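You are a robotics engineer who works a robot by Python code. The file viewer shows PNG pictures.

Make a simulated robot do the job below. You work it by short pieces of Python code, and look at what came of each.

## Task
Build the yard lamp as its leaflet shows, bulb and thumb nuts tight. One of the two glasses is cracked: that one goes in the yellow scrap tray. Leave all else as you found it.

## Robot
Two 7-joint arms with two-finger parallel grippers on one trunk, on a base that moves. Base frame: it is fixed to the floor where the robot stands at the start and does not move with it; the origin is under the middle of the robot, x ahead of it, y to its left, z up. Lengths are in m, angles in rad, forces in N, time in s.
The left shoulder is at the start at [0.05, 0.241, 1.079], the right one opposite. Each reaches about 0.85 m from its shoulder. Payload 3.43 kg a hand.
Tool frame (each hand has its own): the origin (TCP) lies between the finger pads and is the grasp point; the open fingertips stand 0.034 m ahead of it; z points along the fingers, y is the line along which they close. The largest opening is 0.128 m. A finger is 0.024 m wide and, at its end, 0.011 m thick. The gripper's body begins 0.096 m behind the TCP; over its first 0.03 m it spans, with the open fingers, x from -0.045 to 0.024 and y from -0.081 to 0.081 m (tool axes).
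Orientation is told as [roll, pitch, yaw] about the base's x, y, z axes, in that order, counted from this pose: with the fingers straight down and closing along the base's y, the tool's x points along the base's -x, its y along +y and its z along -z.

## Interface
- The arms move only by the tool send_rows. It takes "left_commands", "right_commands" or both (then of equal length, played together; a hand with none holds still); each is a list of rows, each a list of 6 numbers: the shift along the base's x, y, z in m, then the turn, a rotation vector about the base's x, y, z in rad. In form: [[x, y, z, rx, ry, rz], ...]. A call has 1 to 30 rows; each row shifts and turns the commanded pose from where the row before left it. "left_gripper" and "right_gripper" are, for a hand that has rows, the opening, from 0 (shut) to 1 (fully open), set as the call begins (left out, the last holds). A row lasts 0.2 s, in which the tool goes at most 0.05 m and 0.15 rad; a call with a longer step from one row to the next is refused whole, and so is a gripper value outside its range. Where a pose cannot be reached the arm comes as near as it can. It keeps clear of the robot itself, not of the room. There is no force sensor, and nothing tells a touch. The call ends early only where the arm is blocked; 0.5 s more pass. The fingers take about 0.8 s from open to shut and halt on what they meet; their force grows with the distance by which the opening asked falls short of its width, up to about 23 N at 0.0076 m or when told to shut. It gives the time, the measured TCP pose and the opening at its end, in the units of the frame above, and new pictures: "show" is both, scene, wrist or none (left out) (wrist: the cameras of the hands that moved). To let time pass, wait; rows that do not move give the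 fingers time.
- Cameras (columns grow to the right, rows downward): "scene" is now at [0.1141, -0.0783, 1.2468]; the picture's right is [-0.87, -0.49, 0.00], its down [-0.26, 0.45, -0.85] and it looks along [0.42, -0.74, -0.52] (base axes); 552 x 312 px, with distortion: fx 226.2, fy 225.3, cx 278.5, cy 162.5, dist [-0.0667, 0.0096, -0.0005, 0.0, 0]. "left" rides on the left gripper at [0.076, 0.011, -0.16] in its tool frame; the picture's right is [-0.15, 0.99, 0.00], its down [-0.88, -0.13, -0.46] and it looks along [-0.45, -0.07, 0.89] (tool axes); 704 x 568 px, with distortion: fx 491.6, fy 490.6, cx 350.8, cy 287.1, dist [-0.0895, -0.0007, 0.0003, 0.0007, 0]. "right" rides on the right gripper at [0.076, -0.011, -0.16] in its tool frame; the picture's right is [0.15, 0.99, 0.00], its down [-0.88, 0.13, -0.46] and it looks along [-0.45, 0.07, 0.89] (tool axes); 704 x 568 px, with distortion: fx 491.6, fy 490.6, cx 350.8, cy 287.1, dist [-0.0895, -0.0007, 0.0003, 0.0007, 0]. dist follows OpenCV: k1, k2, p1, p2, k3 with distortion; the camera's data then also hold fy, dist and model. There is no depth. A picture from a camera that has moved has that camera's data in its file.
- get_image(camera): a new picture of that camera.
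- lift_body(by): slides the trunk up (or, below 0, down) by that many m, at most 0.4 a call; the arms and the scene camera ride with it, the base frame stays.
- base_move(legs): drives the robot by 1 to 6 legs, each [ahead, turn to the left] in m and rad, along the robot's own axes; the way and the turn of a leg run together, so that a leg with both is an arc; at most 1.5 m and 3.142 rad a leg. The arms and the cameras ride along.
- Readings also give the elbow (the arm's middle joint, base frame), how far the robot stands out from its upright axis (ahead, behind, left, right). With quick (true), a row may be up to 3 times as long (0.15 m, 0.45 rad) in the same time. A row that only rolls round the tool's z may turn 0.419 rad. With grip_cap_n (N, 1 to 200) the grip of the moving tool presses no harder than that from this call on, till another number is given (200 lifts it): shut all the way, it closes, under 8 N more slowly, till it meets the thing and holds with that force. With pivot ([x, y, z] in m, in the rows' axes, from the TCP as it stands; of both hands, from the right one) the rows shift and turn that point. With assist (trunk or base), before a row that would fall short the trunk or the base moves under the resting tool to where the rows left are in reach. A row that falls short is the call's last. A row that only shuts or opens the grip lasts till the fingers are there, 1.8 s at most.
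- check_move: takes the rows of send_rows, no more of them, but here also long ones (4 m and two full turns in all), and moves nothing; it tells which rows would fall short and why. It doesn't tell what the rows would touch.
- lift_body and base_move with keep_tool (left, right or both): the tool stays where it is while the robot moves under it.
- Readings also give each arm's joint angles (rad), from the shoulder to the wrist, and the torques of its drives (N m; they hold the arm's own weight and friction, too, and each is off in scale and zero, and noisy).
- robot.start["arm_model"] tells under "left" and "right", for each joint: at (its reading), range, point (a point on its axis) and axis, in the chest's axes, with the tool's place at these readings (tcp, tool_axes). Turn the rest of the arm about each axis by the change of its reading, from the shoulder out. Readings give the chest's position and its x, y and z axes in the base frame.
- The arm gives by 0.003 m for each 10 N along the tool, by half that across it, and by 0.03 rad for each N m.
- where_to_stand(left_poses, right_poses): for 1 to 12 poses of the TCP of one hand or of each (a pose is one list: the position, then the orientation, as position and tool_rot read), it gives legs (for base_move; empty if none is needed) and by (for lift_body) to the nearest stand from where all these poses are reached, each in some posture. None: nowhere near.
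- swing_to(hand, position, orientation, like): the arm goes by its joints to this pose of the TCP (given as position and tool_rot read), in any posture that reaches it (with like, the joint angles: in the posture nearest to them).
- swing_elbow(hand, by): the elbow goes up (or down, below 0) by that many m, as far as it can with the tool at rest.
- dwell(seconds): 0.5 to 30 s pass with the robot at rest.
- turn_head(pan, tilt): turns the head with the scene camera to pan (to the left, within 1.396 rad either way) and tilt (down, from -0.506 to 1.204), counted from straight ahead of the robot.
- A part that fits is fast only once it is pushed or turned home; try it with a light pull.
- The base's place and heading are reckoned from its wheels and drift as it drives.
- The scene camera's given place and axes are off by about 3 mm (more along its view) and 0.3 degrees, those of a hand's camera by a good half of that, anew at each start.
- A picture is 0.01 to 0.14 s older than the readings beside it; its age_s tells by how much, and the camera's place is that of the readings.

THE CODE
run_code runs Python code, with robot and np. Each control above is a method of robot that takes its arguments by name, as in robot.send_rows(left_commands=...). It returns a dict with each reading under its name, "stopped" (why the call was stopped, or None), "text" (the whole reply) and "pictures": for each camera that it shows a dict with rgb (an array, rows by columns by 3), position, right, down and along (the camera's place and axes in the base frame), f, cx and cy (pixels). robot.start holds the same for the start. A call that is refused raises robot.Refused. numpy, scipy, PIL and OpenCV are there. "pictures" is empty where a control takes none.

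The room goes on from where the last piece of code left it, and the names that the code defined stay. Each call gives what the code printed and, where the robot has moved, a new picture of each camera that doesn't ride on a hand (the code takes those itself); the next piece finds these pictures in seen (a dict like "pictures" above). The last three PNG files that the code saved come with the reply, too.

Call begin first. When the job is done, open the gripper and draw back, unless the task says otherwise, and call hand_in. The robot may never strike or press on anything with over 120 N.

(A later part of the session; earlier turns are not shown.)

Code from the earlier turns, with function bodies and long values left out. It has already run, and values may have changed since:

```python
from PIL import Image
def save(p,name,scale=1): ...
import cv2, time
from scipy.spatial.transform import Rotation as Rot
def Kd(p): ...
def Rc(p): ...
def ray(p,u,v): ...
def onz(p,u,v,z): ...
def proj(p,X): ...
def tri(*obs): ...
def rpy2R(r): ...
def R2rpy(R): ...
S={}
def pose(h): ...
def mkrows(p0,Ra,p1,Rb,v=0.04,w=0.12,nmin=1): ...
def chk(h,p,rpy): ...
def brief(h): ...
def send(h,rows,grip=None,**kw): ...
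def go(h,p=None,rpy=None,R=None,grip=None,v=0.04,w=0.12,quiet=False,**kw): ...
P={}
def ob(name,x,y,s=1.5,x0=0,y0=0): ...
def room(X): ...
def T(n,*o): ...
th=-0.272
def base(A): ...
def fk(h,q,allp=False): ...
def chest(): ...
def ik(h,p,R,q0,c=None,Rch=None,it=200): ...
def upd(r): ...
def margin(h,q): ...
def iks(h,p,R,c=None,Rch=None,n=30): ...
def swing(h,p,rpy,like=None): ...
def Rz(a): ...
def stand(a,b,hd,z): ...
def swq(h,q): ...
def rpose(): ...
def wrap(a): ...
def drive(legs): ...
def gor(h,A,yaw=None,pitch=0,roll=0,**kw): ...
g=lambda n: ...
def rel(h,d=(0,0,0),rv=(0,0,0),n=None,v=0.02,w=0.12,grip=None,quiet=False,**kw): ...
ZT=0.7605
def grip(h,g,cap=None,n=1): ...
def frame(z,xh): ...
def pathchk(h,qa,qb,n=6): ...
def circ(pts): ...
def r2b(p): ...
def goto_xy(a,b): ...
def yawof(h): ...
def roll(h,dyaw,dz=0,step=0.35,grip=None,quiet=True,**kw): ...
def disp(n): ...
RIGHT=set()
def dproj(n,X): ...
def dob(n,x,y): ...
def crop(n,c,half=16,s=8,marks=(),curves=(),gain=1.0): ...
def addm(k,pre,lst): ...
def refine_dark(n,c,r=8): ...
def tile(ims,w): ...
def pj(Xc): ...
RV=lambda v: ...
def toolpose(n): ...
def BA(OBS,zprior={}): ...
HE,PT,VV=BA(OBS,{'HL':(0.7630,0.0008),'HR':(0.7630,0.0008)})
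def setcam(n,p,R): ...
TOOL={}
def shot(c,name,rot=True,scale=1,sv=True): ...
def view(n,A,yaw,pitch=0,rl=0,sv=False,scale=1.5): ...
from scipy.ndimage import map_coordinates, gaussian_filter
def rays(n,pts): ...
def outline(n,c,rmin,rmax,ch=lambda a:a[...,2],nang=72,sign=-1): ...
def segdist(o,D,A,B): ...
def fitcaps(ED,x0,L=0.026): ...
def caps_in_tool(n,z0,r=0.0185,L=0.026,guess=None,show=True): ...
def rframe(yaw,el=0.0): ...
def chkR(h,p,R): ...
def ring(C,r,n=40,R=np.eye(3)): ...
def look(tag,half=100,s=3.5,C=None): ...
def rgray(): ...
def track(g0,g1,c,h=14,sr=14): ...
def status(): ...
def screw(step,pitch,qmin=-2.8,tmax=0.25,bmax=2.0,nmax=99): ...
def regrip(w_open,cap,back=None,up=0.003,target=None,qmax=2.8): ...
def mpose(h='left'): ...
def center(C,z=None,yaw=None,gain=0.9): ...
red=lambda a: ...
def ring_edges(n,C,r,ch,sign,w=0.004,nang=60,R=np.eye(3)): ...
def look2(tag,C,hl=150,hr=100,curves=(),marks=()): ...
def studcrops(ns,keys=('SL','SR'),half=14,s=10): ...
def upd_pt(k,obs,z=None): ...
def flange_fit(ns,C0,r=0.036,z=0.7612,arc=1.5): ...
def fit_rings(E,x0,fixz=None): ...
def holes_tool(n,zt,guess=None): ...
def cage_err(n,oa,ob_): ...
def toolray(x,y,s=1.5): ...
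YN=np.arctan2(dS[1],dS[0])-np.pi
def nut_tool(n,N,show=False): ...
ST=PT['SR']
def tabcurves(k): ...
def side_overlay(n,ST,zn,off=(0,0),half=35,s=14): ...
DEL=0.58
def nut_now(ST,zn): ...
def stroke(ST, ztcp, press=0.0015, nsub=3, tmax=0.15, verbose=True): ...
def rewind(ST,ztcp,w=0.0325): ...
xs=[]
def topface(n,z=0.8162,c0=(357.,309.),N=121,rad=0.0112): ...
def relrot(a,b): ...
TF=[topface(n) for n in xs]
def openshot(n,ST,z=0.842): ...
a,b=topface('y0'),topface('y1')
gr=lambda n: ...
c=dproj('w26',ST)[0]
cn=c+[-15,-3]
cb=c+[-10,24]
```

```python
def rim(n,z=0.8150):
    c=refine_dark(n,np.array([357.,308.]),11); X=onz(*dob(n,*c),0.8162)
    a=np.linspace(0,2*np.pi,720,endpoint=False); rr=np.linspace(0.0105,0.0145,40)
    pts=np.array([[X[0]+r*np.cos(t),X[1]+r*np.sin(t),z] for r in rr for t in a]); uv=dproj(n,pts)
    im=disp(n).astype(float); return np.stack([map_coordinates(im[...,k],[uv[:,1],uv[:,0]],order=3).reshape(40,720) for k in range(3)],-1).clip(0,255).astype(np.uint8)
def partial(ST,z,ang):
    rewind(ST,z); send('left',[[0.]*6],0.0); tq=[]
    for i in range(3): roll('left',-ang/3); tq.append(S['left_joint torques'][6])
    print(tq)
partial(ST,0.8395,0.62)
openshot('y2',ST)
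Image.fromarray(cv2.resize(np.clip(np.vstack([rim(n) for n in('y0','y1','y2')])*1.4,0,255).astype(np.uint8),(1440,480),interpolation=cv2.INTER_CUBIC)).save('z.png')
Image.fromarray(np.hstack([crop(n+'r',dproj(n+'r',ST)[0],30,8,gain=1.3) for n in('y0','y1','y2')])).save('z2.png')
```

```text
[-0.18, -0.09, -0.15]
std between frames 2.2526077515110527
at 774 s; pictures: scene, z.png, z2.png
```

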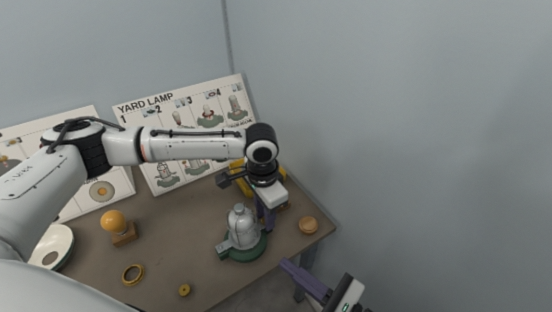

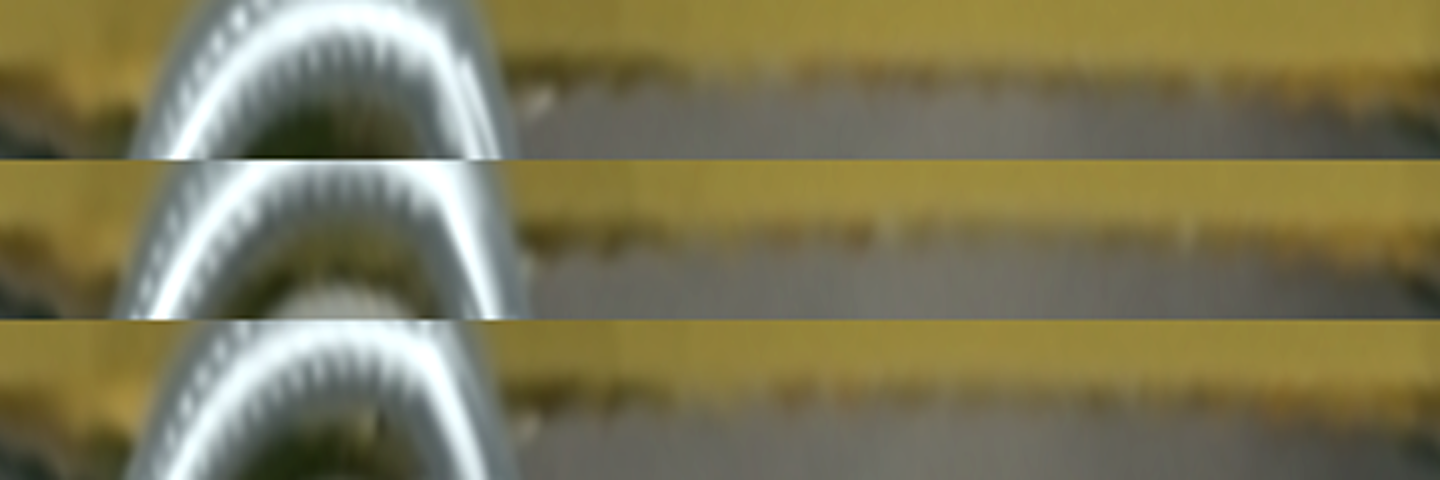

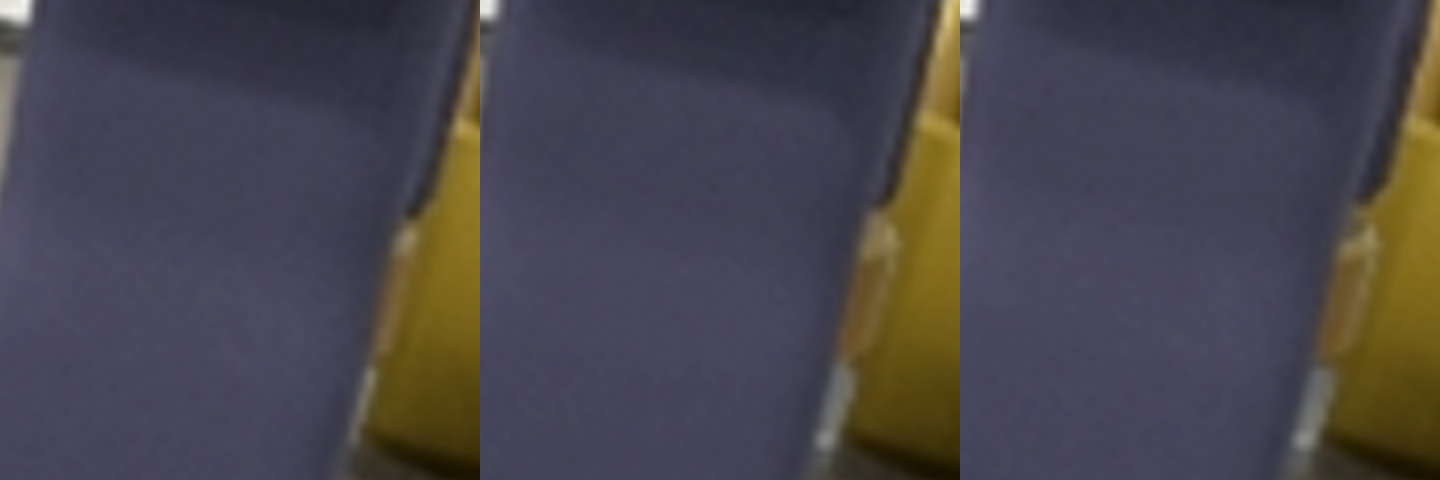

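```python
rel('left',[0,0,0.14],v=0.02); brief('left')
upd(robot.dwell(seconds=0.5))
def avgshot(c,n,k=5):
    shot(c,n,sv=False); acc=[P[n]['rgb'].astype(float)]
    for i in range(k): acc.append(robot.get_image(camera=c)['pictures'][c]['rgb'].astype(float))
    P[n]['rgb']=np.mean(acc,0).round().astype(np.uint8)
avgshot('right','y3')
go('right',base([0.545,-0.735,0.775+0.012]),R=rframe(0.15,0.12),v=0.02); print(room(S['right_elbow']))
upd(robot.dwell(seconds=0.6))
avgshot('right','y4')
Image.fromarray(np.hstack([crop(n,dproj(n,ST)[0],40,9,gain=1.2) for n in('y3','y4')])).save('z.png')
Image.fromarray(P['y4']['rgb']).resize((1056,852),Image.LANCZOS).save('z2.png')
```

```text
left [0.4592, -0.8721, 0.9801] [0.003, 0.001, -1.833] w 0.0328 tq [13.43, -0.93, 5.51, 0.58, -0.03, -0.05, 0.01] 
left [0.4592, -0.8721, 0.9801] [0.003, 0.001, -1.833] w 0.0328 q [1.497, 0.703, -1.377, 1.829, 1.552, -1.731, 0.48] elb [0.6429, -0.643, 1.1729] stop None t 775.5
right [0.3277, -0.8547, 0.789] [3.14, 1.442, -0.13] w 0.0 q [-0.185, 0.084, -0.391, 1.456, -1.03, 0.798, -2.175] elb [-0.0986, -0.6263, 0.8724] stop None t 777.1
[ 0.0733 -0.6298  0.8724]
at 778 s; pictures: scene, z.png, z2.png
```

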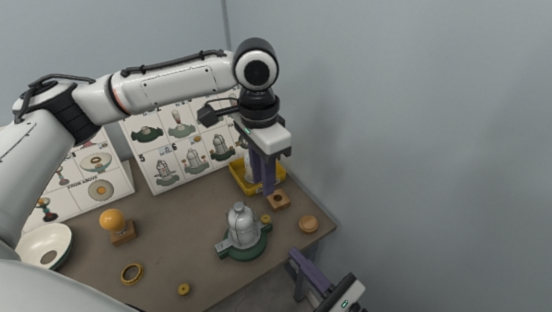

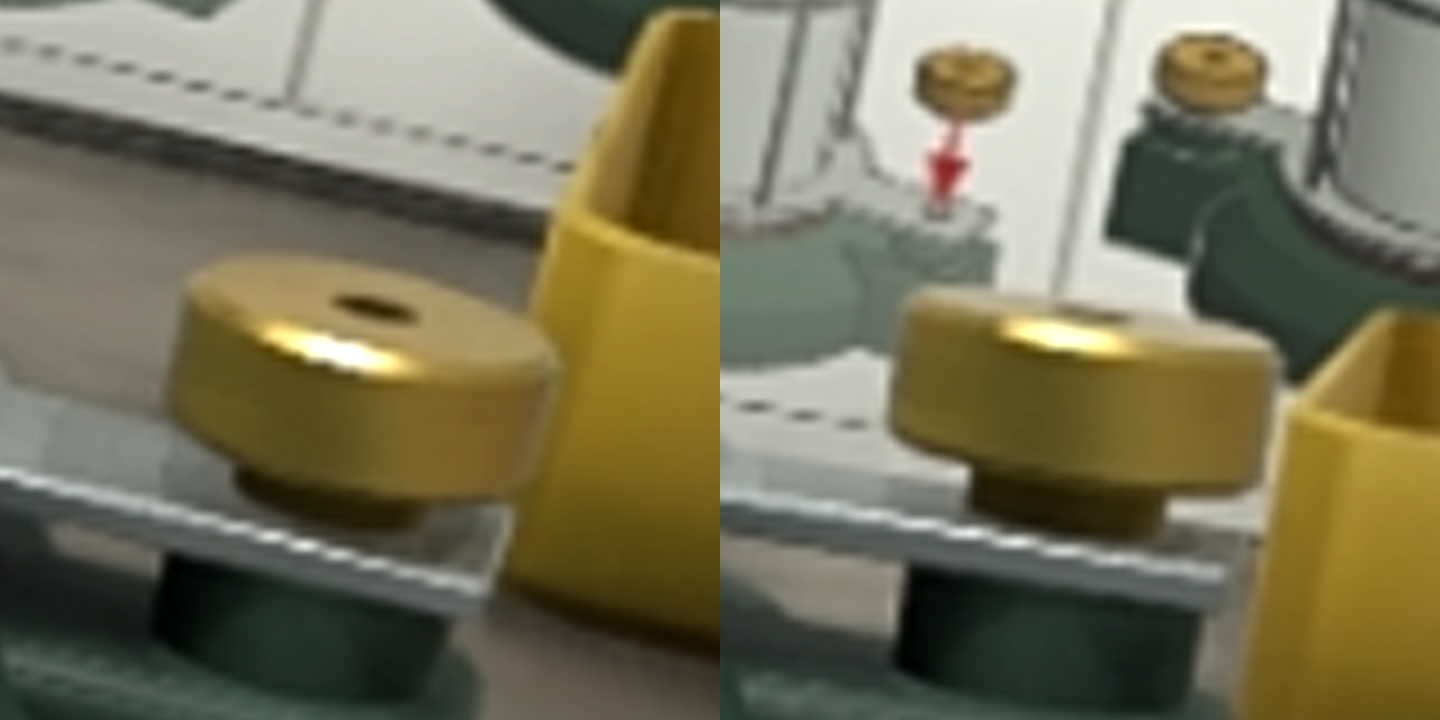

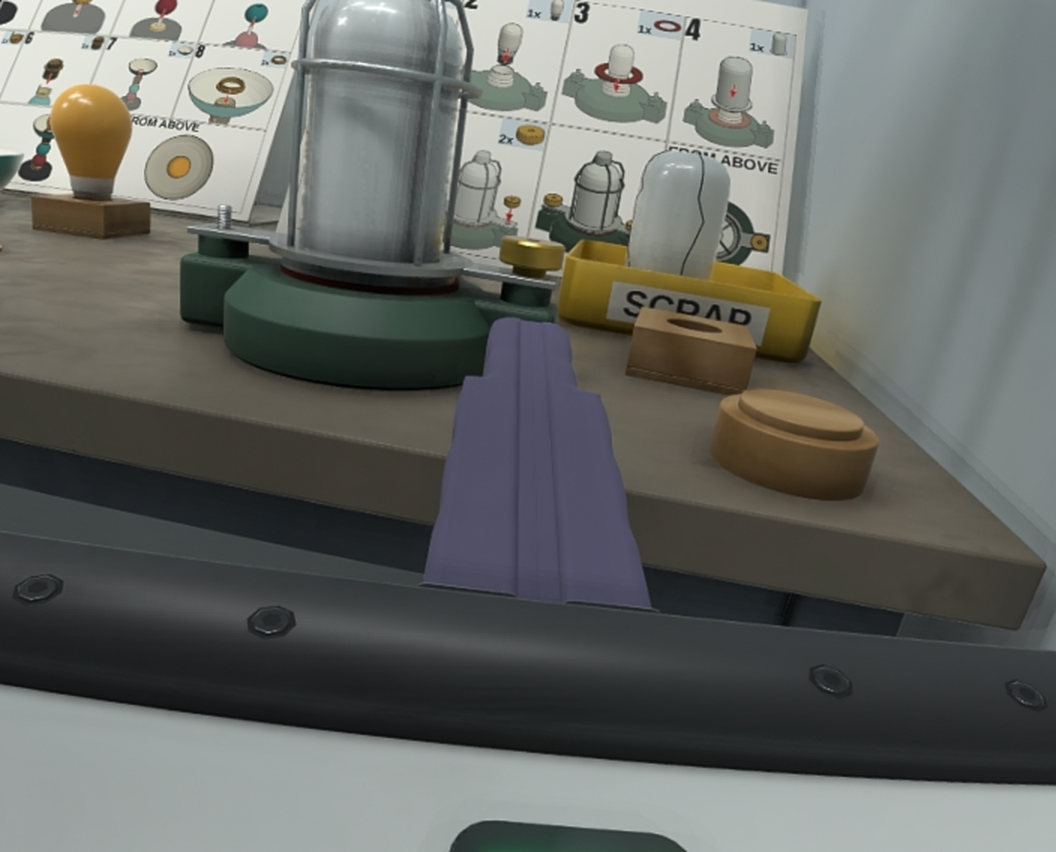

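```python
rel('left',[0,0,0.03])
go('right',base([0.52,-0.72,0.81]),R=rframe(0.15))
drive([[-0.09,0]])
upd(robot.dwell(seconds=1.5))
grip('left',1)
A=room(PT['SL'])
view('z0',[A[0],A[1]+0.03,0.975],YN-th)
view('z1',[A[0]-0.01,A[1]+0.07,0.93],YN-th,sv=True)
```

```text
left [0.4594, -0.872, 1.0113] [0.003, 0.001, -1.833] w 0.0328 tq [13.79, -0.74, 5.6, -0.19, -0.02, -0.02, 0.07] 
right [0.3082, -0.8334, 0.8083] [-1.038, 1.568, 1.98] w 0.0 q [-0.262, 0.255, -0.496, 1.74, -1.19, 0.569, -1.906] elb [-0.1563, -0.6214, 0.8798] stop None t 779.4
stopped None room pose [ 0.2152 -0.3928 -0.919 ] [0.504, 0.28, 0.489, 0.375]
left width 0.128 [0.4265, -0.789, 1.0105]
left [0.5011, -0.7173, 0.9756] [0.004, -0.001, -1.824] w 0.128 q [1.45, 1.033, -1.314, 2.016, 1.578, -1.737, 0.344] elb [0.6522, -0.4635, 1.1629] stop None t 786.1
left [0.5007, -0.6746, 0.9303] [-0.003, 0.005, -1.825] w 0.128 q [1.337, 1.169, -1.349, 2.161, 1.504, -1.63, 0.347] elb [0.6568, -0.4201, 1.1492] stop None t 787.4
at 787 s; pictures: scene, z1.png
```

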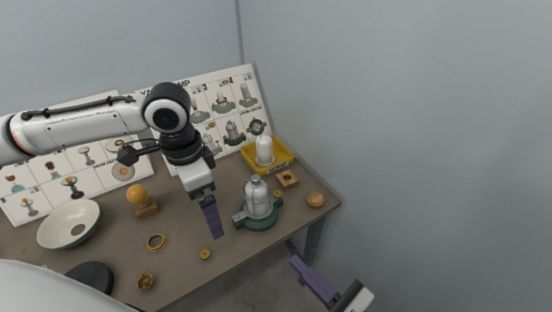

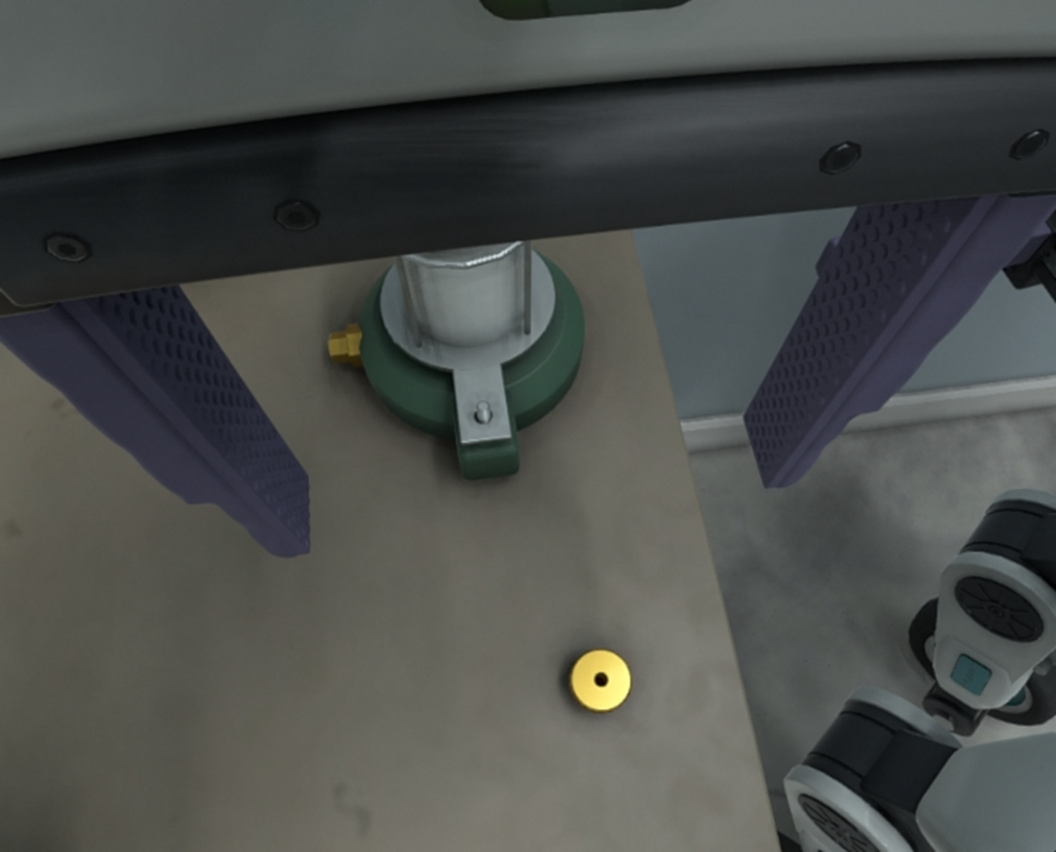

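```python
c=refine_dark('z1',(np.array([601,680])+0.5)/1.5-0.5,7); N=onz(*dob('z1',*c),0.7738); print('nut',N,'shift',N-PT['N1'])
print('stud',onz(*ob('z1',483,407),0.8129)-PT['SL'])
sh=np.r_[(N-PT['N1'])[:2],0]
assert np.linalg.norm(sh)<0.02
for k in ('SL','SR','SO'): PT[k]=PT[k]+sh
SO=PT['SO']
go('left',[N[0],N[1],0.90],[0,0,YN],grip=0.05/0.128)
go('left',[N[0],N[1],0.82],[0,0,YN],v=0.02)
upd(robot.dwell(seconds=0.6))
shot('left','u0',sv=False); X,t,c=nut_tool('u0',N)
Image.fromarray(crop('u0',c,130,2.7,[c])).save('z.png')
```

```text
nut [ 0.4908 -0.6277  0.7738] shift [ 0.0004 -0.0008 -0.0002]
stud [ 0.0007 -0.0004  0.    ]
left [0.4913, -0.6287, 0.8995] [0.003, -0.001, -1.834] w 0.0499 q [1.243, 1.295, -1.386, 2.327, 1.412, -1.536, 0.384] elb [0.6542, -0.3777, 1.1452] stop None t 788.5
left [0.4921, -0.626, 0.8189] [-0.004, -0.002, -1.824] w 0.0499 q [1.157, 1.26, -1.588, 2.243, 1.21, -1.33, 0.396] elb [0.6531, -0.3817, 1.1328] stop None t 789.7
nut world [ 0.4903 -0.6271  0.7738] tool [-0.0012 -0.0007  0.0452] rpy [-0.0029 -0.0033 -1.824 ]
at 790 s; pictures: scene, z.png
```

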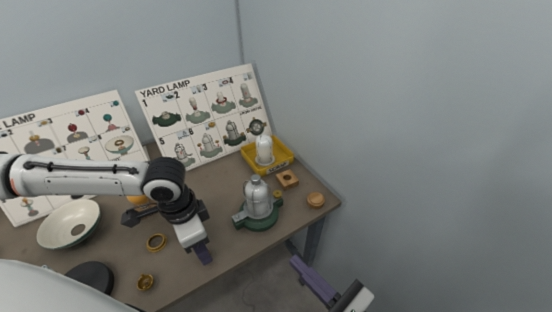

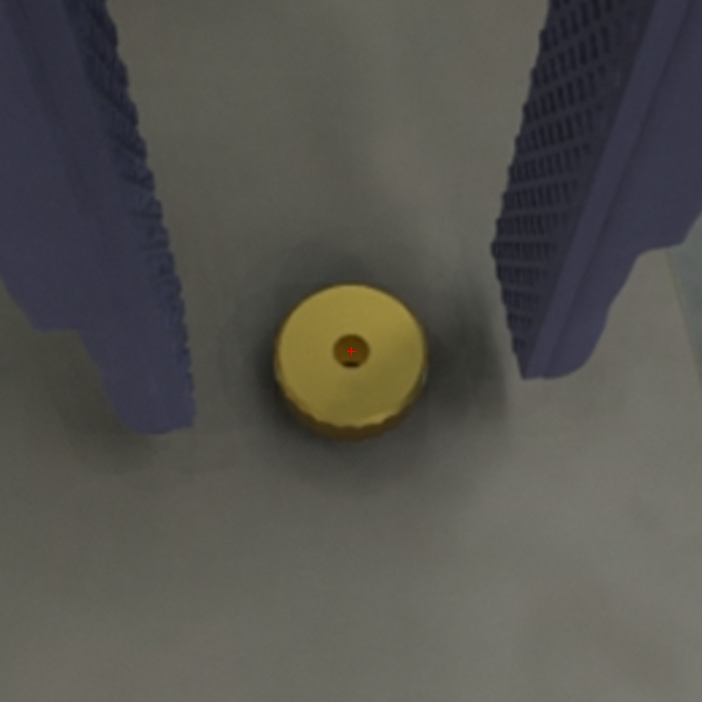

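```python
p,R=TOOL['u0']
rel('left',np.r_[(X-p)[:2],0.7972-p[2]],v=0.008,grip=0.038/0.128)
for i in range(4):
    upd(robot.dwell(seconds=0.5)); shot('left','u1',sv=False); X,t,c=nut_tool('u1',N); p,R=TOOL['u1']; print(p)
    if np.hypot(t[0],t[1])<0.0005: break
    rel('left',R@np.r_[t[:2],0]*0.6,quiet=True)
grip('left',0,cap=200)
upd(robot.dwell(seconds=0.5)); shot('left','u2',sv=False); X,NT,c=nut_tool('u2',N); print(TOOL['u2'][0]); NB=TOOL['u2'][0][2]-ZT
rel('left',[0,0,0.03],v=0.01)
rel('left',[0,0,0.075],v=0.025)
ST=PT['SL']
go('left',[ST[0]+0.005,ST[1]+0.02,0.90],[0,0,YN],v=0.02)
go('left',[ST[0],ST[1],0.897],[0,0,YN],v=0.01)
go('right',base([0.53,-0.67,0.81]),R=rframe(0.45)); print(room(S['right_elbow']))
upd(robot.dwell(seconds=0.6))
look2('v4',ST+[0,0,0.015],hl=70,hr=70,marks=[ST]); print(c,refine_dark('v4l',c,11))
```

```text
left [0.4918, -0.6279, 0.7973] [-0.002, -0.002, -1.824] w 0.0379 tq [8.61, 2.77, 4.43, 2.61, -0.08, 0.14, 0.04] 
nut world [ 0.4903 -0.6279  0.7738] tool [ 0.0007 -0.001   0.0237] rpy [-0.0014 -0.0042 -1.8246]
[ 0.4912 -0.6288  0.7975]
nut world [ 0.4898 -0.626   0.7738] tool [-0.0001 -0.0003  0.0242] rpy [-0.0028 -0.0027 -1.8253]
[ 0.4901 -0.6259  0.798 ]
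left width 0.0248 [0.4901, -0.6259, 0.7973]
nut world [ 0.4903 -0.6261  0.7738] tool [-0.0001  0.0002  0.0241] rpy [-0.0028 -0.0027 -1.8253]
[ 0.4902 -0.6259  0.7979]
left [0.4904, -0.6255, 0.8287] [-0.002, -0.002, -1.824] w 0.0248 tq [8.17, 2.56, 4.7, 1.83, 0.06, 0.13, 0.06] 
left [0.4893, -0.628, 0.9046] [-0.004, -0.004, -1.824] w 0.0248 tq [8.82, 1.2, 5.04, 1.07, 0.11, -0.05, 0.08] 
left [0.5009, -0.7249, 0.8978] [0.003, 0.005, -1.826] w 0.0248 q [1.314, 1.012, -1.408, 1.979, 1.424, -1.58, 0.323] elb [0.6458, -0.4622, 1.1365] stop None t 797.7
left [0.4932, -0.7443, 0.896] [0.0, 0.0, -1.824] w 0.0248 q [1.318, 0.946, -1.405, 1.911, 1.421, -1.581, 0.319] elb [0.6402, -0.4818, 1.1312] stop None t 798.7
right [0.3296, -0.7889, 0.8091] [1.87, 1.567, -1.092] w 0.0 q [0.143, 0.215, -0.595, 1.395, -1.155, 0.852, -1.803] elb [-0.131, -0.6457, 0.8775] stop None t 800.4
[ 0.0473 -0.6572  0.8775]
tool [ 0.4933 -0.7463  0.8969] [-0.0011 -0.0007 -1.8239] rel [-0.0007 -0.0004  0.069 ]
[356.9624 311.5143] [356.94   310.9839]
at 801 s; pictures: scene, v4.png
```

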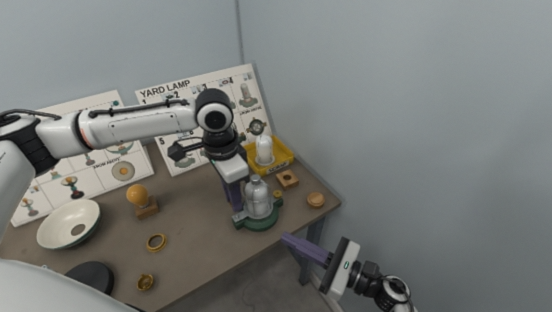

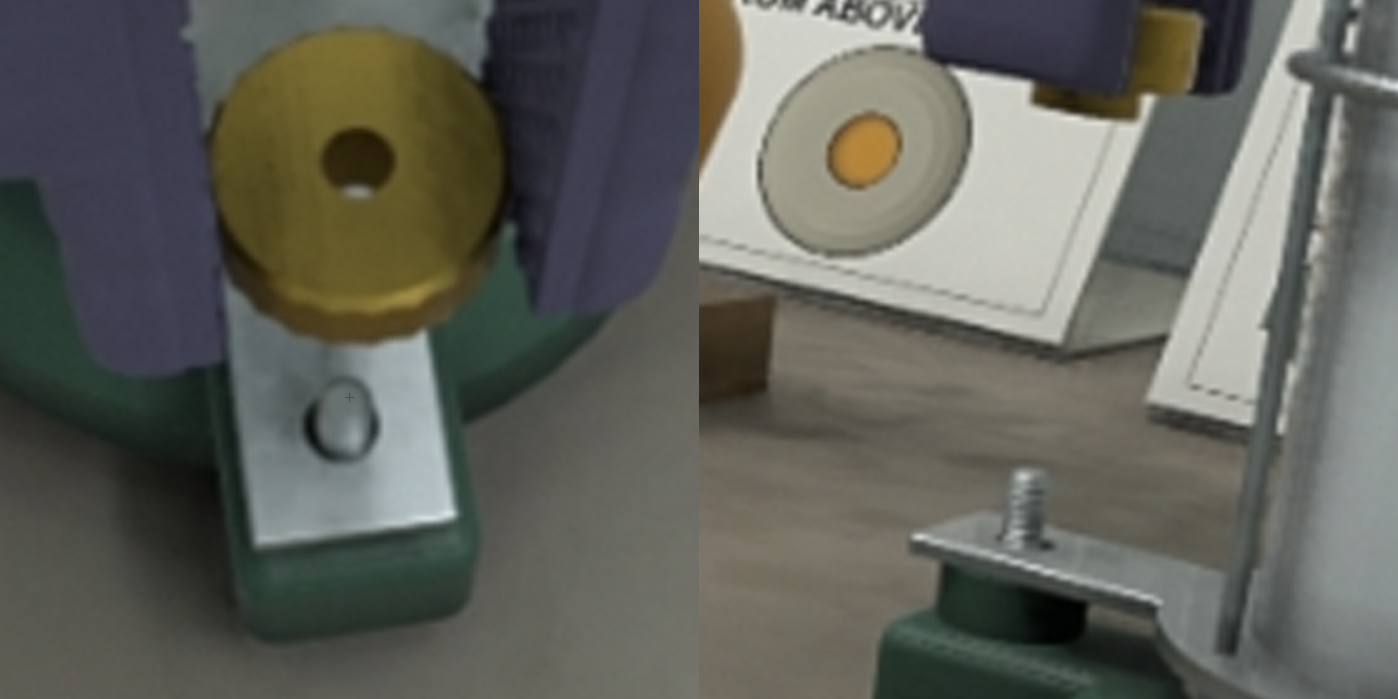

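```python
def zpt(n,C,half,x,y): return dproj(n,C)[0]+(np.array([x,y])-350)/(350/half)
n='v4l'; C_=ST+[0,0,0.015]
Xs=onz(*dob(n,*zpt(n,C_,70,342,400)),0.8129)
TC=np.array([onz(*dob(n,*zpt(n,C_,70,x,y)),0.8027)-Xs for x,y in [(254,547),(457,517)]]); print(Xs-ST,TC)
p,R=TOOL[n]; nb=p+R@np.array([NT[0],NT[1],NB]); e=Xs-nb; print('e',e)
rel('left',[e[0],e[1],e[2]+0.0035],v=0.008)
roll('left',0.58,step=0.14)
upd(robot.dwell(seconds=0.6))
look2('v5',ST,hl=70,hr=45,marks=ST+TC)
Image.fromarray(side_overlay('v5r',ST,TOOL['v5l'][0][2]-NB)).save('z.png')
```

```text
[ 0.0008 -0.      0.    ] [[ 0.0135  0.0082 -0.0102]
 [-0.0075  0.0136 -0.0102]]
e [ 0.0014  0.0005 -0.0466]
left [0.4951, -0.7447, 0.8537] [-0.002, 0.0, -1.825] w 0.0248 tq [12.22, 1.21, 5.31, 1.46, -0.18, 0.08, 0.07] 
tool [ 0.4954 -0.7446  0.854 ] [-0.0005  0.0003 -1.2462] rel [0.0013 0.0014 0.0411]
at 805 s; pictures: scene, v5.png, z.png
```

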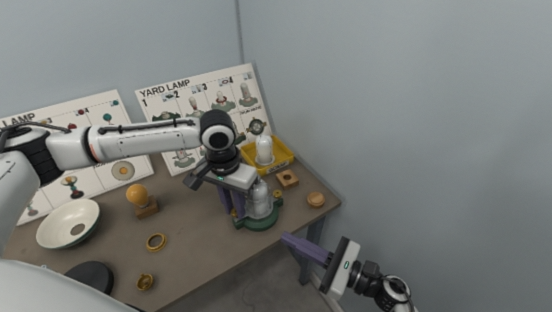

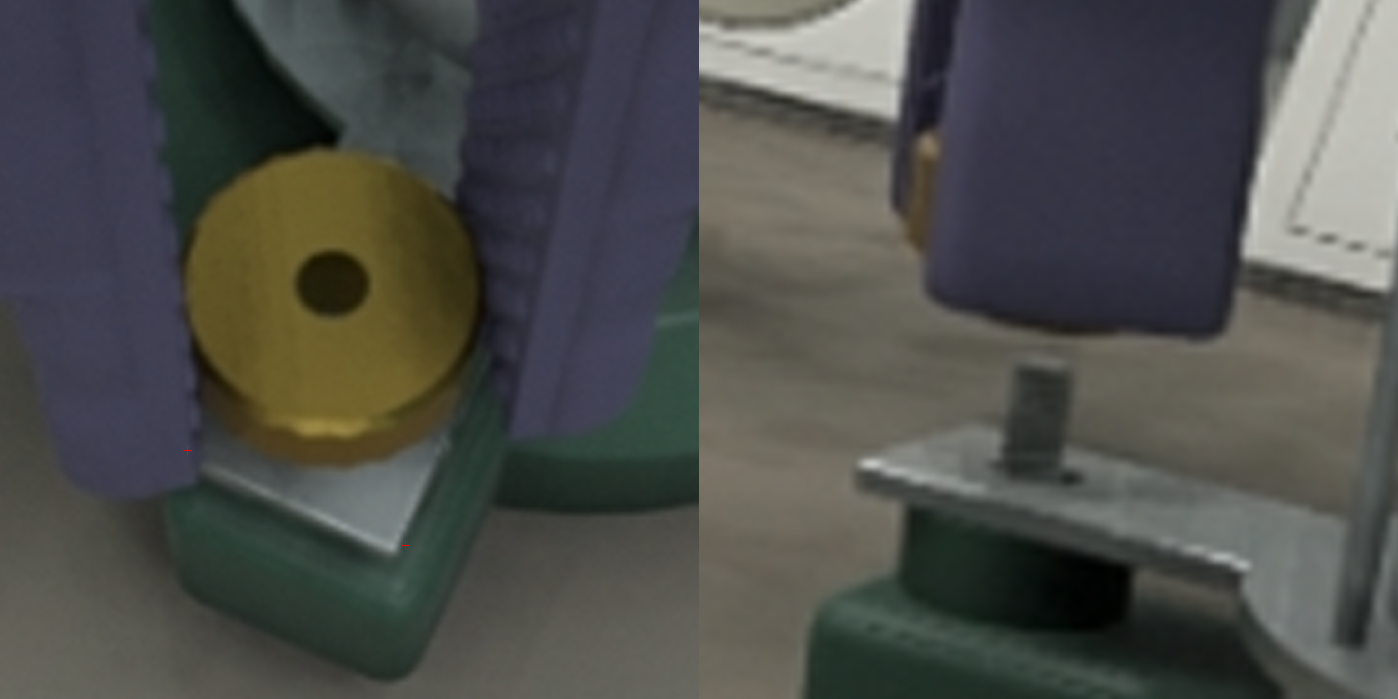

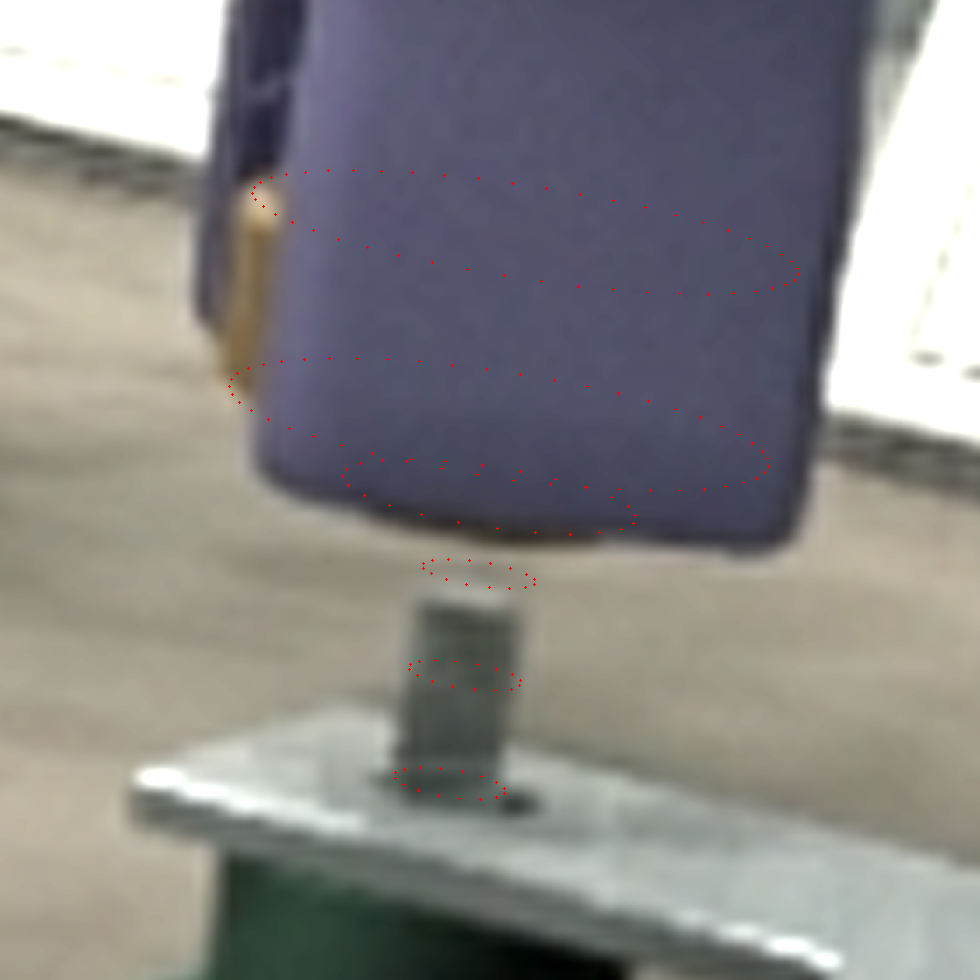

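```python
n='v5l'; Xs=onz(*dob(n,*zpt(n,ST,70,398,555)),0.8027)-TC[1]; p,R=TOOL[n]; nb=p+R@np.array([NT[0],NT[1],NB]); e=Xs-nb; print(Xs-ST,'e',e)
assert np.abs(e[:2]).max()<0.002
rel('left',[e[0]*0.8,e[1]*0.8,0])
zc=p[2]; t0=S['left_joint torques'][0]
for i in range(12):
    rel('left',[0,0,-0.001]); zc-=0.001
    if S['left_joint torques'][0]<10.6 and S['left_position'][2]-zc>0.001: print('resist',zc); break
upd(robot.dwell(seconds=0.5))
look2('v7',ST,hl=70,hr=45); print('nut bottom',TOOL['v7l'][0][2]-NB)
```

```text
[0.0004 0.001  0.    ] e [-0.0011 -0.0003 -0.0037]
left [0.4945, -0.7467, 0.8541] [0.0, 0.001, -1.245] w 0.0248 tq [12.41, 0.97, 5.57, 1.04, -0.16, -0.07, 0.16] 
left [0.4946, -0.7467, 0.8541] [0.0, 0.001, -1.245] w 0.0248 tq [11.87, 1.89, 5.45, 1.58, -0.02, 0.06, 0.05] 
left [0.4946, -0.7461, 0.8523] [0.0, 0.001, -1.245] w 0.0248 tq [11.58, 0.92, 4.97, 1.18, -0.1, -0.06, 0.1] 
left [0.4957, -0.7453, 0.8501] [0.0, 0.001, -1.245] w 0.0248 tq [11.65, 0.93, 5.43, 1.84, -0.11, 0.1, 0.0] 
left [0.495, -0.7457, 0.8501] [0.0, 0.001, -1.245] w 0.0248 tq [11.71, 1.01, 5.37, 1.34, -0.02, -0.01, 0.04] 
left [0.4961, -0.7455, 0.85] [0.0, -0.001, -1.245] w 0.0248 tq [11.77, 1.78, 5.65, 1.87, -0.03, 0.04, 0.04] 
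left [0.4951, -0.745, 0.8495] [0.0, 0.001, -1.245] w 0.0248 tq [12.19, 1.12, 5.14, 1.3, -0.06, -0.05, 0.02] 
left [0.4951, -0.7453, 0.8466] [0.0, 0.001, -1.245] w 0.0248 tq [11.8, 1.21, 5.35, 1.26, -0.19, -0.08, 0.06] 
left [0.496, -0.7454, 0.8461] [0.0, 0.001, -1.245] w 0.0248 tq [12.55, 1.77, 6.06, 1.8, -0.23, 0.02, 0.1] 
left [0.4961, -0.7455, 0.8461] [0.0, 0.003, -1.245] w 0.0248 tq [11.72, 0.64, 5.34, 0.24, -0.65, 0.37, 0.12] 
left [0.496, -0.7454, 0.846] [0.0, 0.001, -1.245] w 0.0248 tq [11.07, 1.46, 5.17, 1.83, -0.3, 0.29, 0.12] 
left [0.496, -0.7454, 0.846] [0.0, 0.001, -1.245] w 0.0248 tq [9.63, 0.42, 3.87, 0.63, -0.4, 0.39, 0.03] 
resist 0.8429837000648722
tool [ 0.4949 -0.7454  0.8463] [-0.0012 -0.0001 -1.2453] rel [0.0009 0.0006 0.0334]
nut bottom 0.808960040452752
at 810 s; pictures: scene, v7.png
```

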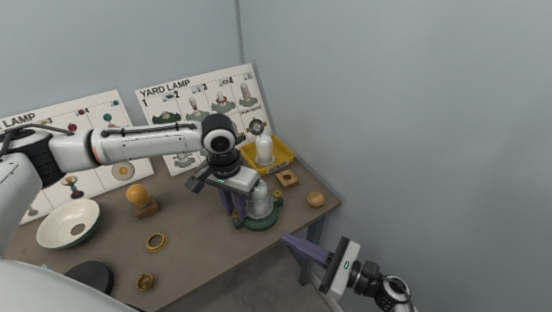

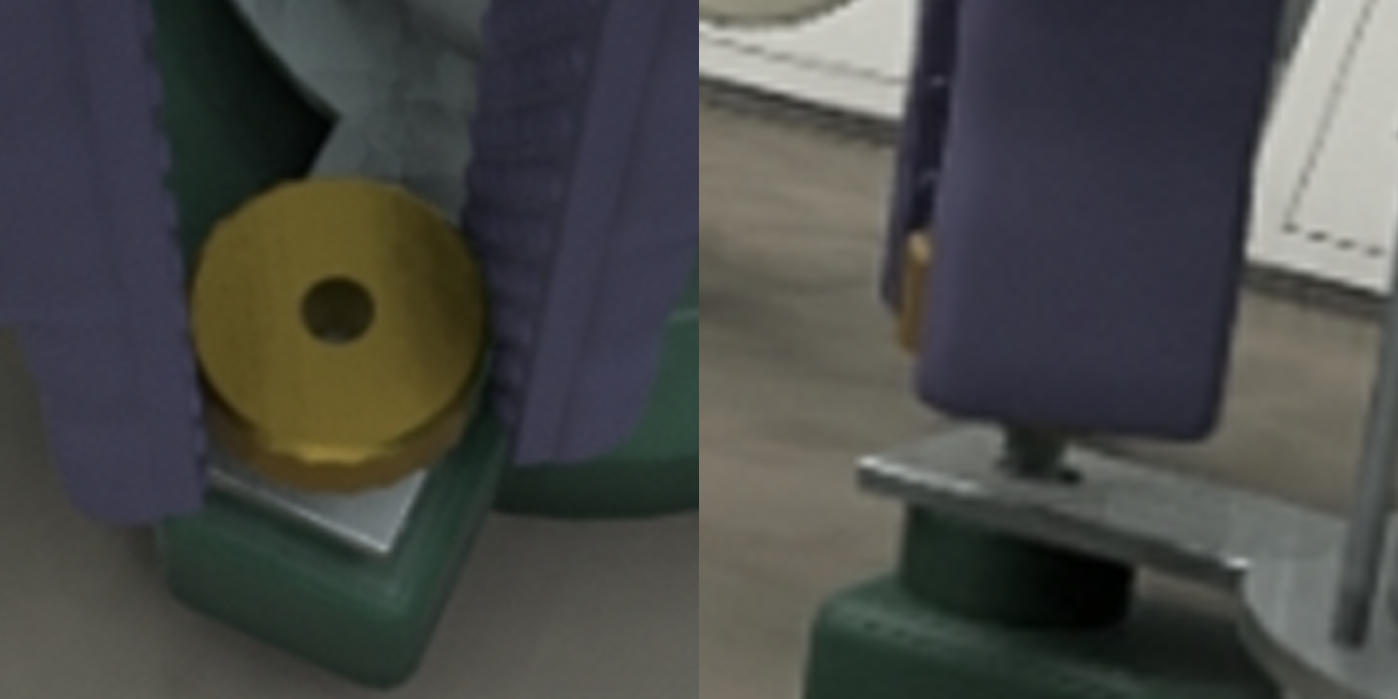

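```python
ST=PT['SL']+[0.0006,0.0005,0]; PT['SL']=ST
G0=rgray(); P['g0r']=P['v7r']; RIGHT.add('g0r')
TR=[tuple(dproj('v7r',X)[0]) for X in (ST+[0,0,-0.024],PT['SR']+[0,0,-0.004],np.r_[SO[:2],0.80]+base([-0.04,0,0]))]; print(TR)
for i in range(4):
    roll('left',-0.29,dz=-0.00005,step=0.1); status()
stroke.pressed=0.0025; stroke.k=100
zt=0.8450; es=[]
def run(nn,ztf,**kw):
    for i in range(nn):
        tq=stroke(ST,ztf(),**kw); shot('right',f'we{stroke.k}',sv=False); es.append(f'we{stroke.k}')
        if min(tq)<-0.15: print('torque'); break
def ztf():
    global zt; zt=max(zt-0.00019,0.8398); return zt
run(8,ztf,press=0.0012)
Image.fromarray(tile([crop(n,dproj(n,ST)[0],35,6.5,gain=1.5) for n in (es[0],es[len(es)//2],es[-1])],3)).save('z.png')
```

```text
[(np.float64(326.9624815817545), np.float64(190.8919020025824)), (np.float64(529.3920779849271), np.float64(215.69901065993741)), (np.float64(400.23151414858904), np.float64(214.7526201892799))]
z [0.4962, -0.7454, 0.846] rot [-0.002, 0.002, -1.537] q7 0.595 w 0.0248 tq [10.22, 1.61, 3.28, 1.18, -0.16, 0.32, 0.01] | base [(-0.2, 0.1), (0.1, -0.1), (0.3, -0.1)]
z [0.4963, -0.7454, 0.8459] rot [-0.001, 0.0, -1.825] q7 0.307 w 0.0248 tq [9.96, 0.53, 3.83, 0.78, -0.13, 0.17, -0.04] | base [(-0.2, 0.5), (-1.0, 0.1), (-1.2, 0.1)]
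z [0.4964, -0.7455, 0.8459] rot [-0.002, -0.001, -2.114] q7 0.017 w 0.0248 tq [9.61, 1.17, 3.67, 1.79, 0.22, 0.2, -0.01] | base [(-0.6, 0.1), (-0.0, -0.0), (0.0, -0.0)]
z [0.4964, -0.7455, 0.8458] rot [0.001, -0.001, -2.405] q7 -0.265 w 0.0248 tq [10.16, 0.81, 3.56, 2.18, 0.1, 0.28, 0.03] | base [(-0.9, 0.1), (0.1, -0.1), (0.1, -0.1)]
101 start [0.0006 0.0013 0.0321] hole px [356.9 308. ] w 0.0248 zend 0.8441 tq7 [0.03, -0.01, -0.01] tq1 11.49 base [(-1.1, -0.2), (-1.2, -0.8), (1.1, -0.1)]
102 start [-0.0007  0.0011  0.0314] hole px [355.6 308. ] w 0.0246 zend 0.8441 tq7 [0.02, 0.0, -0.03] tq1 11.32 base [(-1.0, -0.1), (0.8, -0.1), (0.6, 0.1)]
103 start [-0.0003 -0.0006  0.0323] hole px [356.9 310.8] w 0.0248 zend 0.8442 tq7 [-0.04, -0.01, 0.02] tq1 11.02 base [(-0.8, 0.1), (-0.1, -0.0), (-0.1, 0.0)]
104 start [0.     0.0002 0.0314] hole px [357.8 309.5] w 0.0248 zend 0.8441 tq7 [-0.04, 0.01, -0.03] tq1 10.97 base [(-0.7, 0.1), (0.3, -0.1), (0.1, -0.0)]
105 start [-0.     -0.0009  0.0316] hole px [356.1 310.6] w 0.025 zend 0.8444 tq7 [-0.03, 0.01, -0.02] tq1 10.14 base [(-1.2, 0.2), (-0.7, -0.1), (-0.7, -0.1)]
106 start [-0.      0.0002  0.031 ] hole px [357.2 309.6] w 0.0249 zend 0.8433 tq7 [0.04, 0.0, -0.02] tq1 11.04 base [(-1.0, 0.0), (0.2, -0.1), (0.1, -0.0)]
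107 start [0.001  0.     0.0315] hole px [358.6 308.5] w 0.025 zend 0.8435 tq7 [-0.04, -0.04, -0.05] tq1 11.88 base [(-0.5, 0.2), (-0.3, 0.1), (-0.6, -0.1)]
108 start [ 0.0009 -0.0002  0.0299] hole px [358.5 309.2] w 0.0248 zend 0.8427 tq7 [-0.02, 0.02, -0.01] tq1 11.33 base [(-0.5, 0.1), (-0.1, 0.0), (-0.2, 0.1)]
at 878 s; pictures: scene, z.png
```

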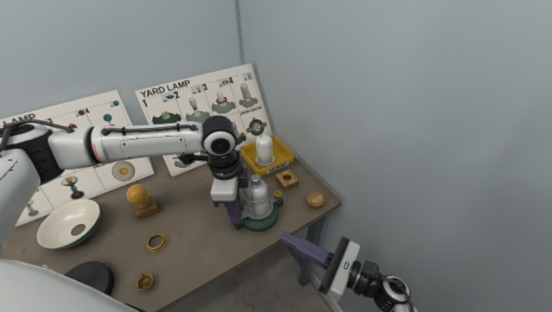

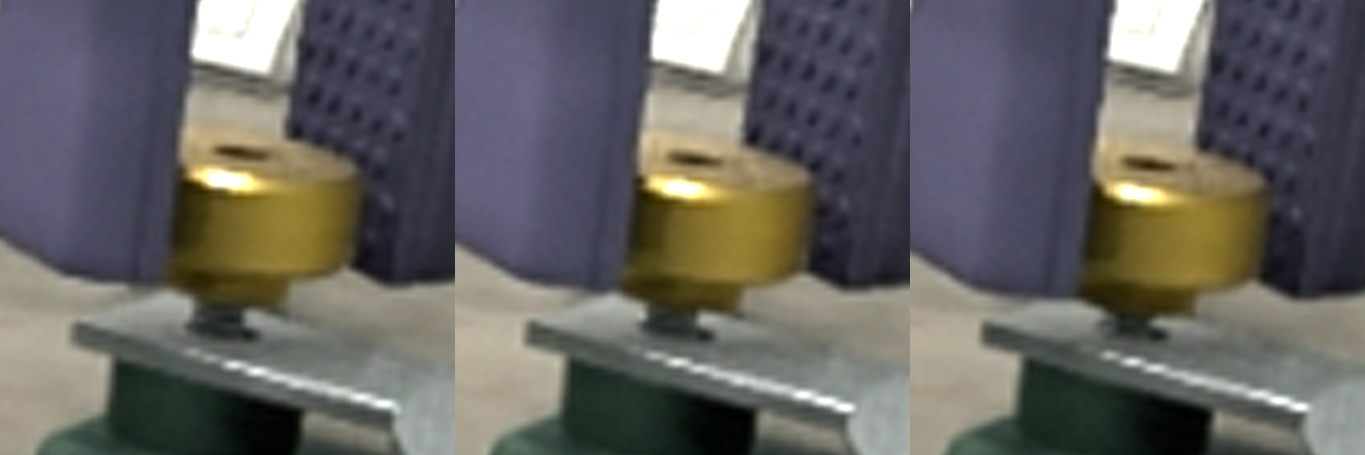

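```python
run(12,ztf,press=0.001)
def heights(es):
    c=dproj(es[0],ST)[0]; out=[]
    for n in es:
        a=track(gr(es[0]),gr(n),c+[3,-8],6,12)[0]; b=track(gr(es[0]),gr(n),c+[10,26],7,4)[0]; out.append((n,float((a-b)[1].round(1))))
    print(out)
heights(es)
Image.fromarray(tile([crop(n,dproj(n,ST)[0],35,6.5,gain=1.5) for n in (es[0],es[len(es)//2],es[-1])],3)).save('z.png')
```

```text
109 start [ 0.0004 -0.0007  0.0302] hole px [357.  309.6] w 0.0246 zend 0.8439 tq7 [-0.03, 0.03, 0.0] tq1 11.09 base [(-0.7, 0.2), (-0.4, 0.1), (-0.6, -0.1)]
110 start [0.0002 0.0007 0.0309] hole px [358.2 307.9] w 0.0246 zend 0.8447 tq7 [-0.03, -0.02, 0.04] tq1 11.99 base [(-0.9, 0.0), (0.1, -0.1), (0.1, -0.0)]
111 start [0.0001 0.0003 0.0309] hole px [357.3 308.3] w 0.0248 zend 0.8435 tq7 [0.04, -0.01, -0.03] tq1 11.33 base [(-0.9, 0.3), (-0.5, -0.1), (-0.9, -0.0)]
112 start [ 0.0005 -0.0004  0.0309] hole px [358.9 310.6] w 0.0245 zend 0.8436 tq7 [-0.02, 0.01, 0.03] tq1 10.89 base [(-0.9, -0.2), (-1.8, -0.9), (0.7, 0.0)]
113 start [0.0008 0.0007 0.0299] hole px [358.5 309.2] w 0.0248 zend 0.8423 tq7 [0.03, 0.05, -0.04] tq1 12.17 base [(-0.7, -0.2), (0.3, -0.2), (0.6, 0.1)]
114 start [ 0.0001 -0.0001  0.0298] hole px [357.7 309.3] w 0.0247 zend 0.8427 tq7 [0.0, 0.01, 0.06] tq1 10.64 base [(-0.7, -0.2), (0.1, -0.2), (0.6, 0.1)]
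115 start [-0.0009  0.0009  0.0289] hole px [354.9 307.4] w 0.0243 zend 0.8424 tq7 [0.09, -0.02, 0.02] tq1 11.62 base [(-0.6, 0.1), (-0.5, 0.1), (-0.4, 0.1)]
116 start [-0.0004  0.0002  0.0285] hole px [354.3 307.7] w 0.0248 zend 0.8421 tq7 [0.04, 0.03, -0.05] tq1 10.78 base [(-0.8, -0.2), (0.4, -0.2), (0.8, 0.0)]
117 start [-0.0001  0.0012  0.0302] hole px [357.6 308.3] w 0.0248 zend 0.8427 tq7 [0.01, -0.04, -0.03] tq1 11.81 base [(-1.0, -0.2), (-0.2, -0.1), (0.0, -0.0)]
118 start [-0.0005 -0.      0.0293] hole px [354.7 307.9] w 0.0247 zend 0.8416 tq7 [0.0, -0.03, -0.01] tq1 10.94 base [(-0.8, -0.1), (-0.0, -0.1), (0.2, -0.1)]
119 start [-0.0013 -0.0001  0.0293] hole px [354.8 309.1] w 0.0247 zend 0.8414 tq7 [0.05, -0.08, -0.02] tq1 10.98 base [(-0.8, 0.3), (-0.5, -0.1), (-0.8, -0.0)]
120 start [-0.0004 -0.0001  0.0285] hole px [355.2 308.6] w 0.0249 zend 0.8412 tq7 [-0.03, -0.02, -0.01] tq1 11.25 base [(-0.9, 0.2), (-0.4, 0.1), (-0.6, -0.1)]
[('we101', 0.0), ('we102', 0.2), ('we103', 0.9), ('we104', 1.0), ('we105', 1.7), ('we106', 1.7), ('we107', 1.5), ('we108', 2.5), ('we109', 2.0), ('we110', 2.8), ('we111', 2.4), ('we112', 3.0), ('we113', 3.6), ('we114', 3.7), ('we115', 4.1), ('we116', 4.1), ('we117', 4.6), ('we118', 4.9), ('we119', 5.0), ('we120', 5.7)]
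at 973 s; pictures: scene, z.png
```

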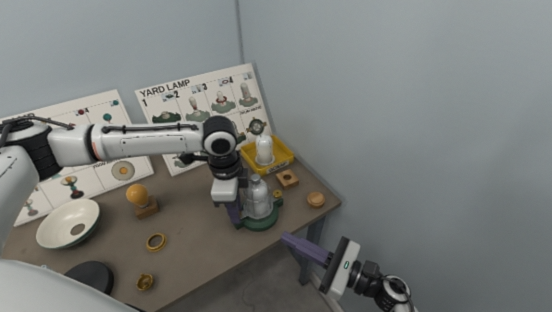

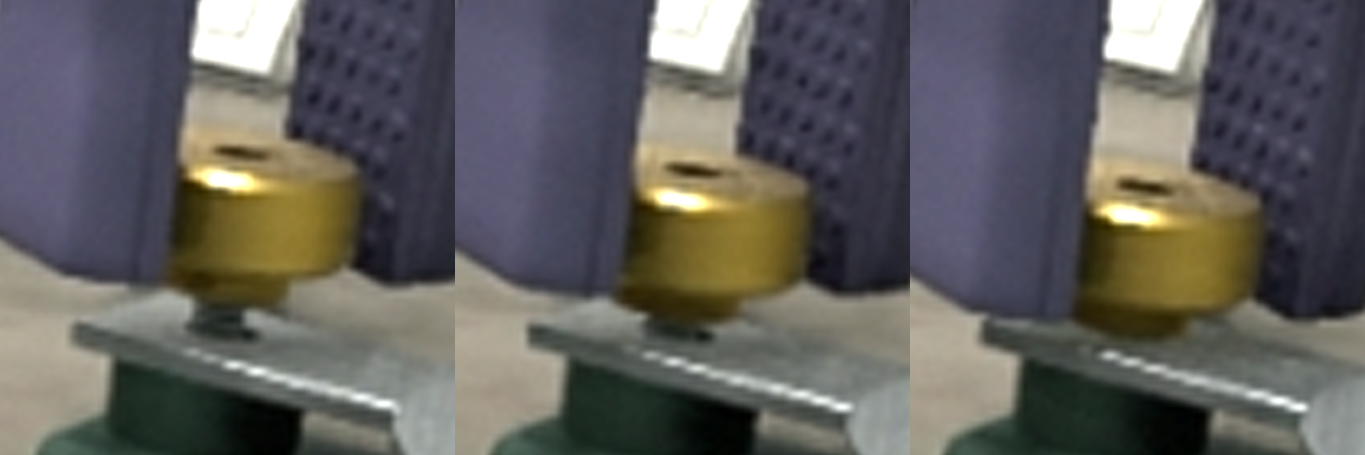

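```python
zt=min(zt,0.8408)
run(9,ztf,press=0.0007,nsub=6)
heights(es[-12:])
Image.fromarray(tile([crop(n,dproj(n,ST)[0],35,6.5,gain=1.5) for n in (es[-5],es[-3],es[-1])],3)).save('z.png')
```

```text
121 start [-0.      0.0001  0.0274] hole px [357.3 308.7] w 0.0243 zend 0.8409 tq7 [0.0, -0.06, 0.01, -0.07, -0.04, -0.01] tq1 11.87 base [(-1.0, -0.0), (0.3, -0.2), (0.3, -0.1)]
122 start [-0.      0.0015  0.0273] hole px [356.6 305.7] w 0.0249 zend 0.8384 tq7 [-0.11, 0.01, -0.05, 0.02, -0.07, -0.03] tq1 11.75 base [(-1.0, -0.1), (-0.1, -0.0), (0.0, -0.0)]
123 start [-0.0003  0.0017  0.0279] hole px [357.1 307.6] w 0.0247 zend 0.8408 tq7 [-0.03, -0.01, 0.04, 0.03, -0.03, -0.06] tq1 12.21 base [(-0.7, 0.2), (-0.2, 0.0), (-0.5, 0.1)]
124 start [ 0.0001 -0.      0.0284] hole px [357.3 309.2] w 0.025 zend 0.8392 tq7 [0.06, -0.01, 0.01, -0.01, 0.0, -0.01] tq1 12.26 base [(-1.1, 0.2), (-0.6, -0.1), (-0.7, -0.1)]
125 start [ 0.0005 -0.0001  0.027 ] hole px [358.1 308.6] w 0.0245 zend 0.8395 tq7 [0.03, 0.01, -0.04, -0.07, -0.08, 0.04] tq1 13.09 base [(-1.0, -0.0), (0.2, -0.2), (0.5, 0.1)]
126 start [-0.0002 -0.0002  0.028 ] hole px [357.4 309.3] w 0.0249 zend 0.8401 tq7 [0.01, -0.05, -0.01, 0.03, -0.02, -0.03] tq1 11.74 base [(-0.9, 0.2), (-0.5, -0.2), (-0.4, 0.1)]
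127 start [-0.0001 -0.0002  0.0273] hole px [356.9 308.8] w 0.0246 zend 0.8407 tq7 [-0.05, -0.1, -0.08, -0.14, -0.13, -0.16] tq1 12.84 base [(-0.9, 0.3), (-0.6, -0.1), (-0.6, -0.1)]
torque
[('we116', -0.0), ('we117', 0.1), ('we118', 0.7), ('we119', 0.3), ('we120', 1.7), ('we121', 1.7), ('we122', 1.7), ('we123', 2.0), ('we124', 2.5), ('we125', 2.6), ('we126', 3.0), ('we127', 2.9)]
at 1042 s; pictures: scene, z.png
```

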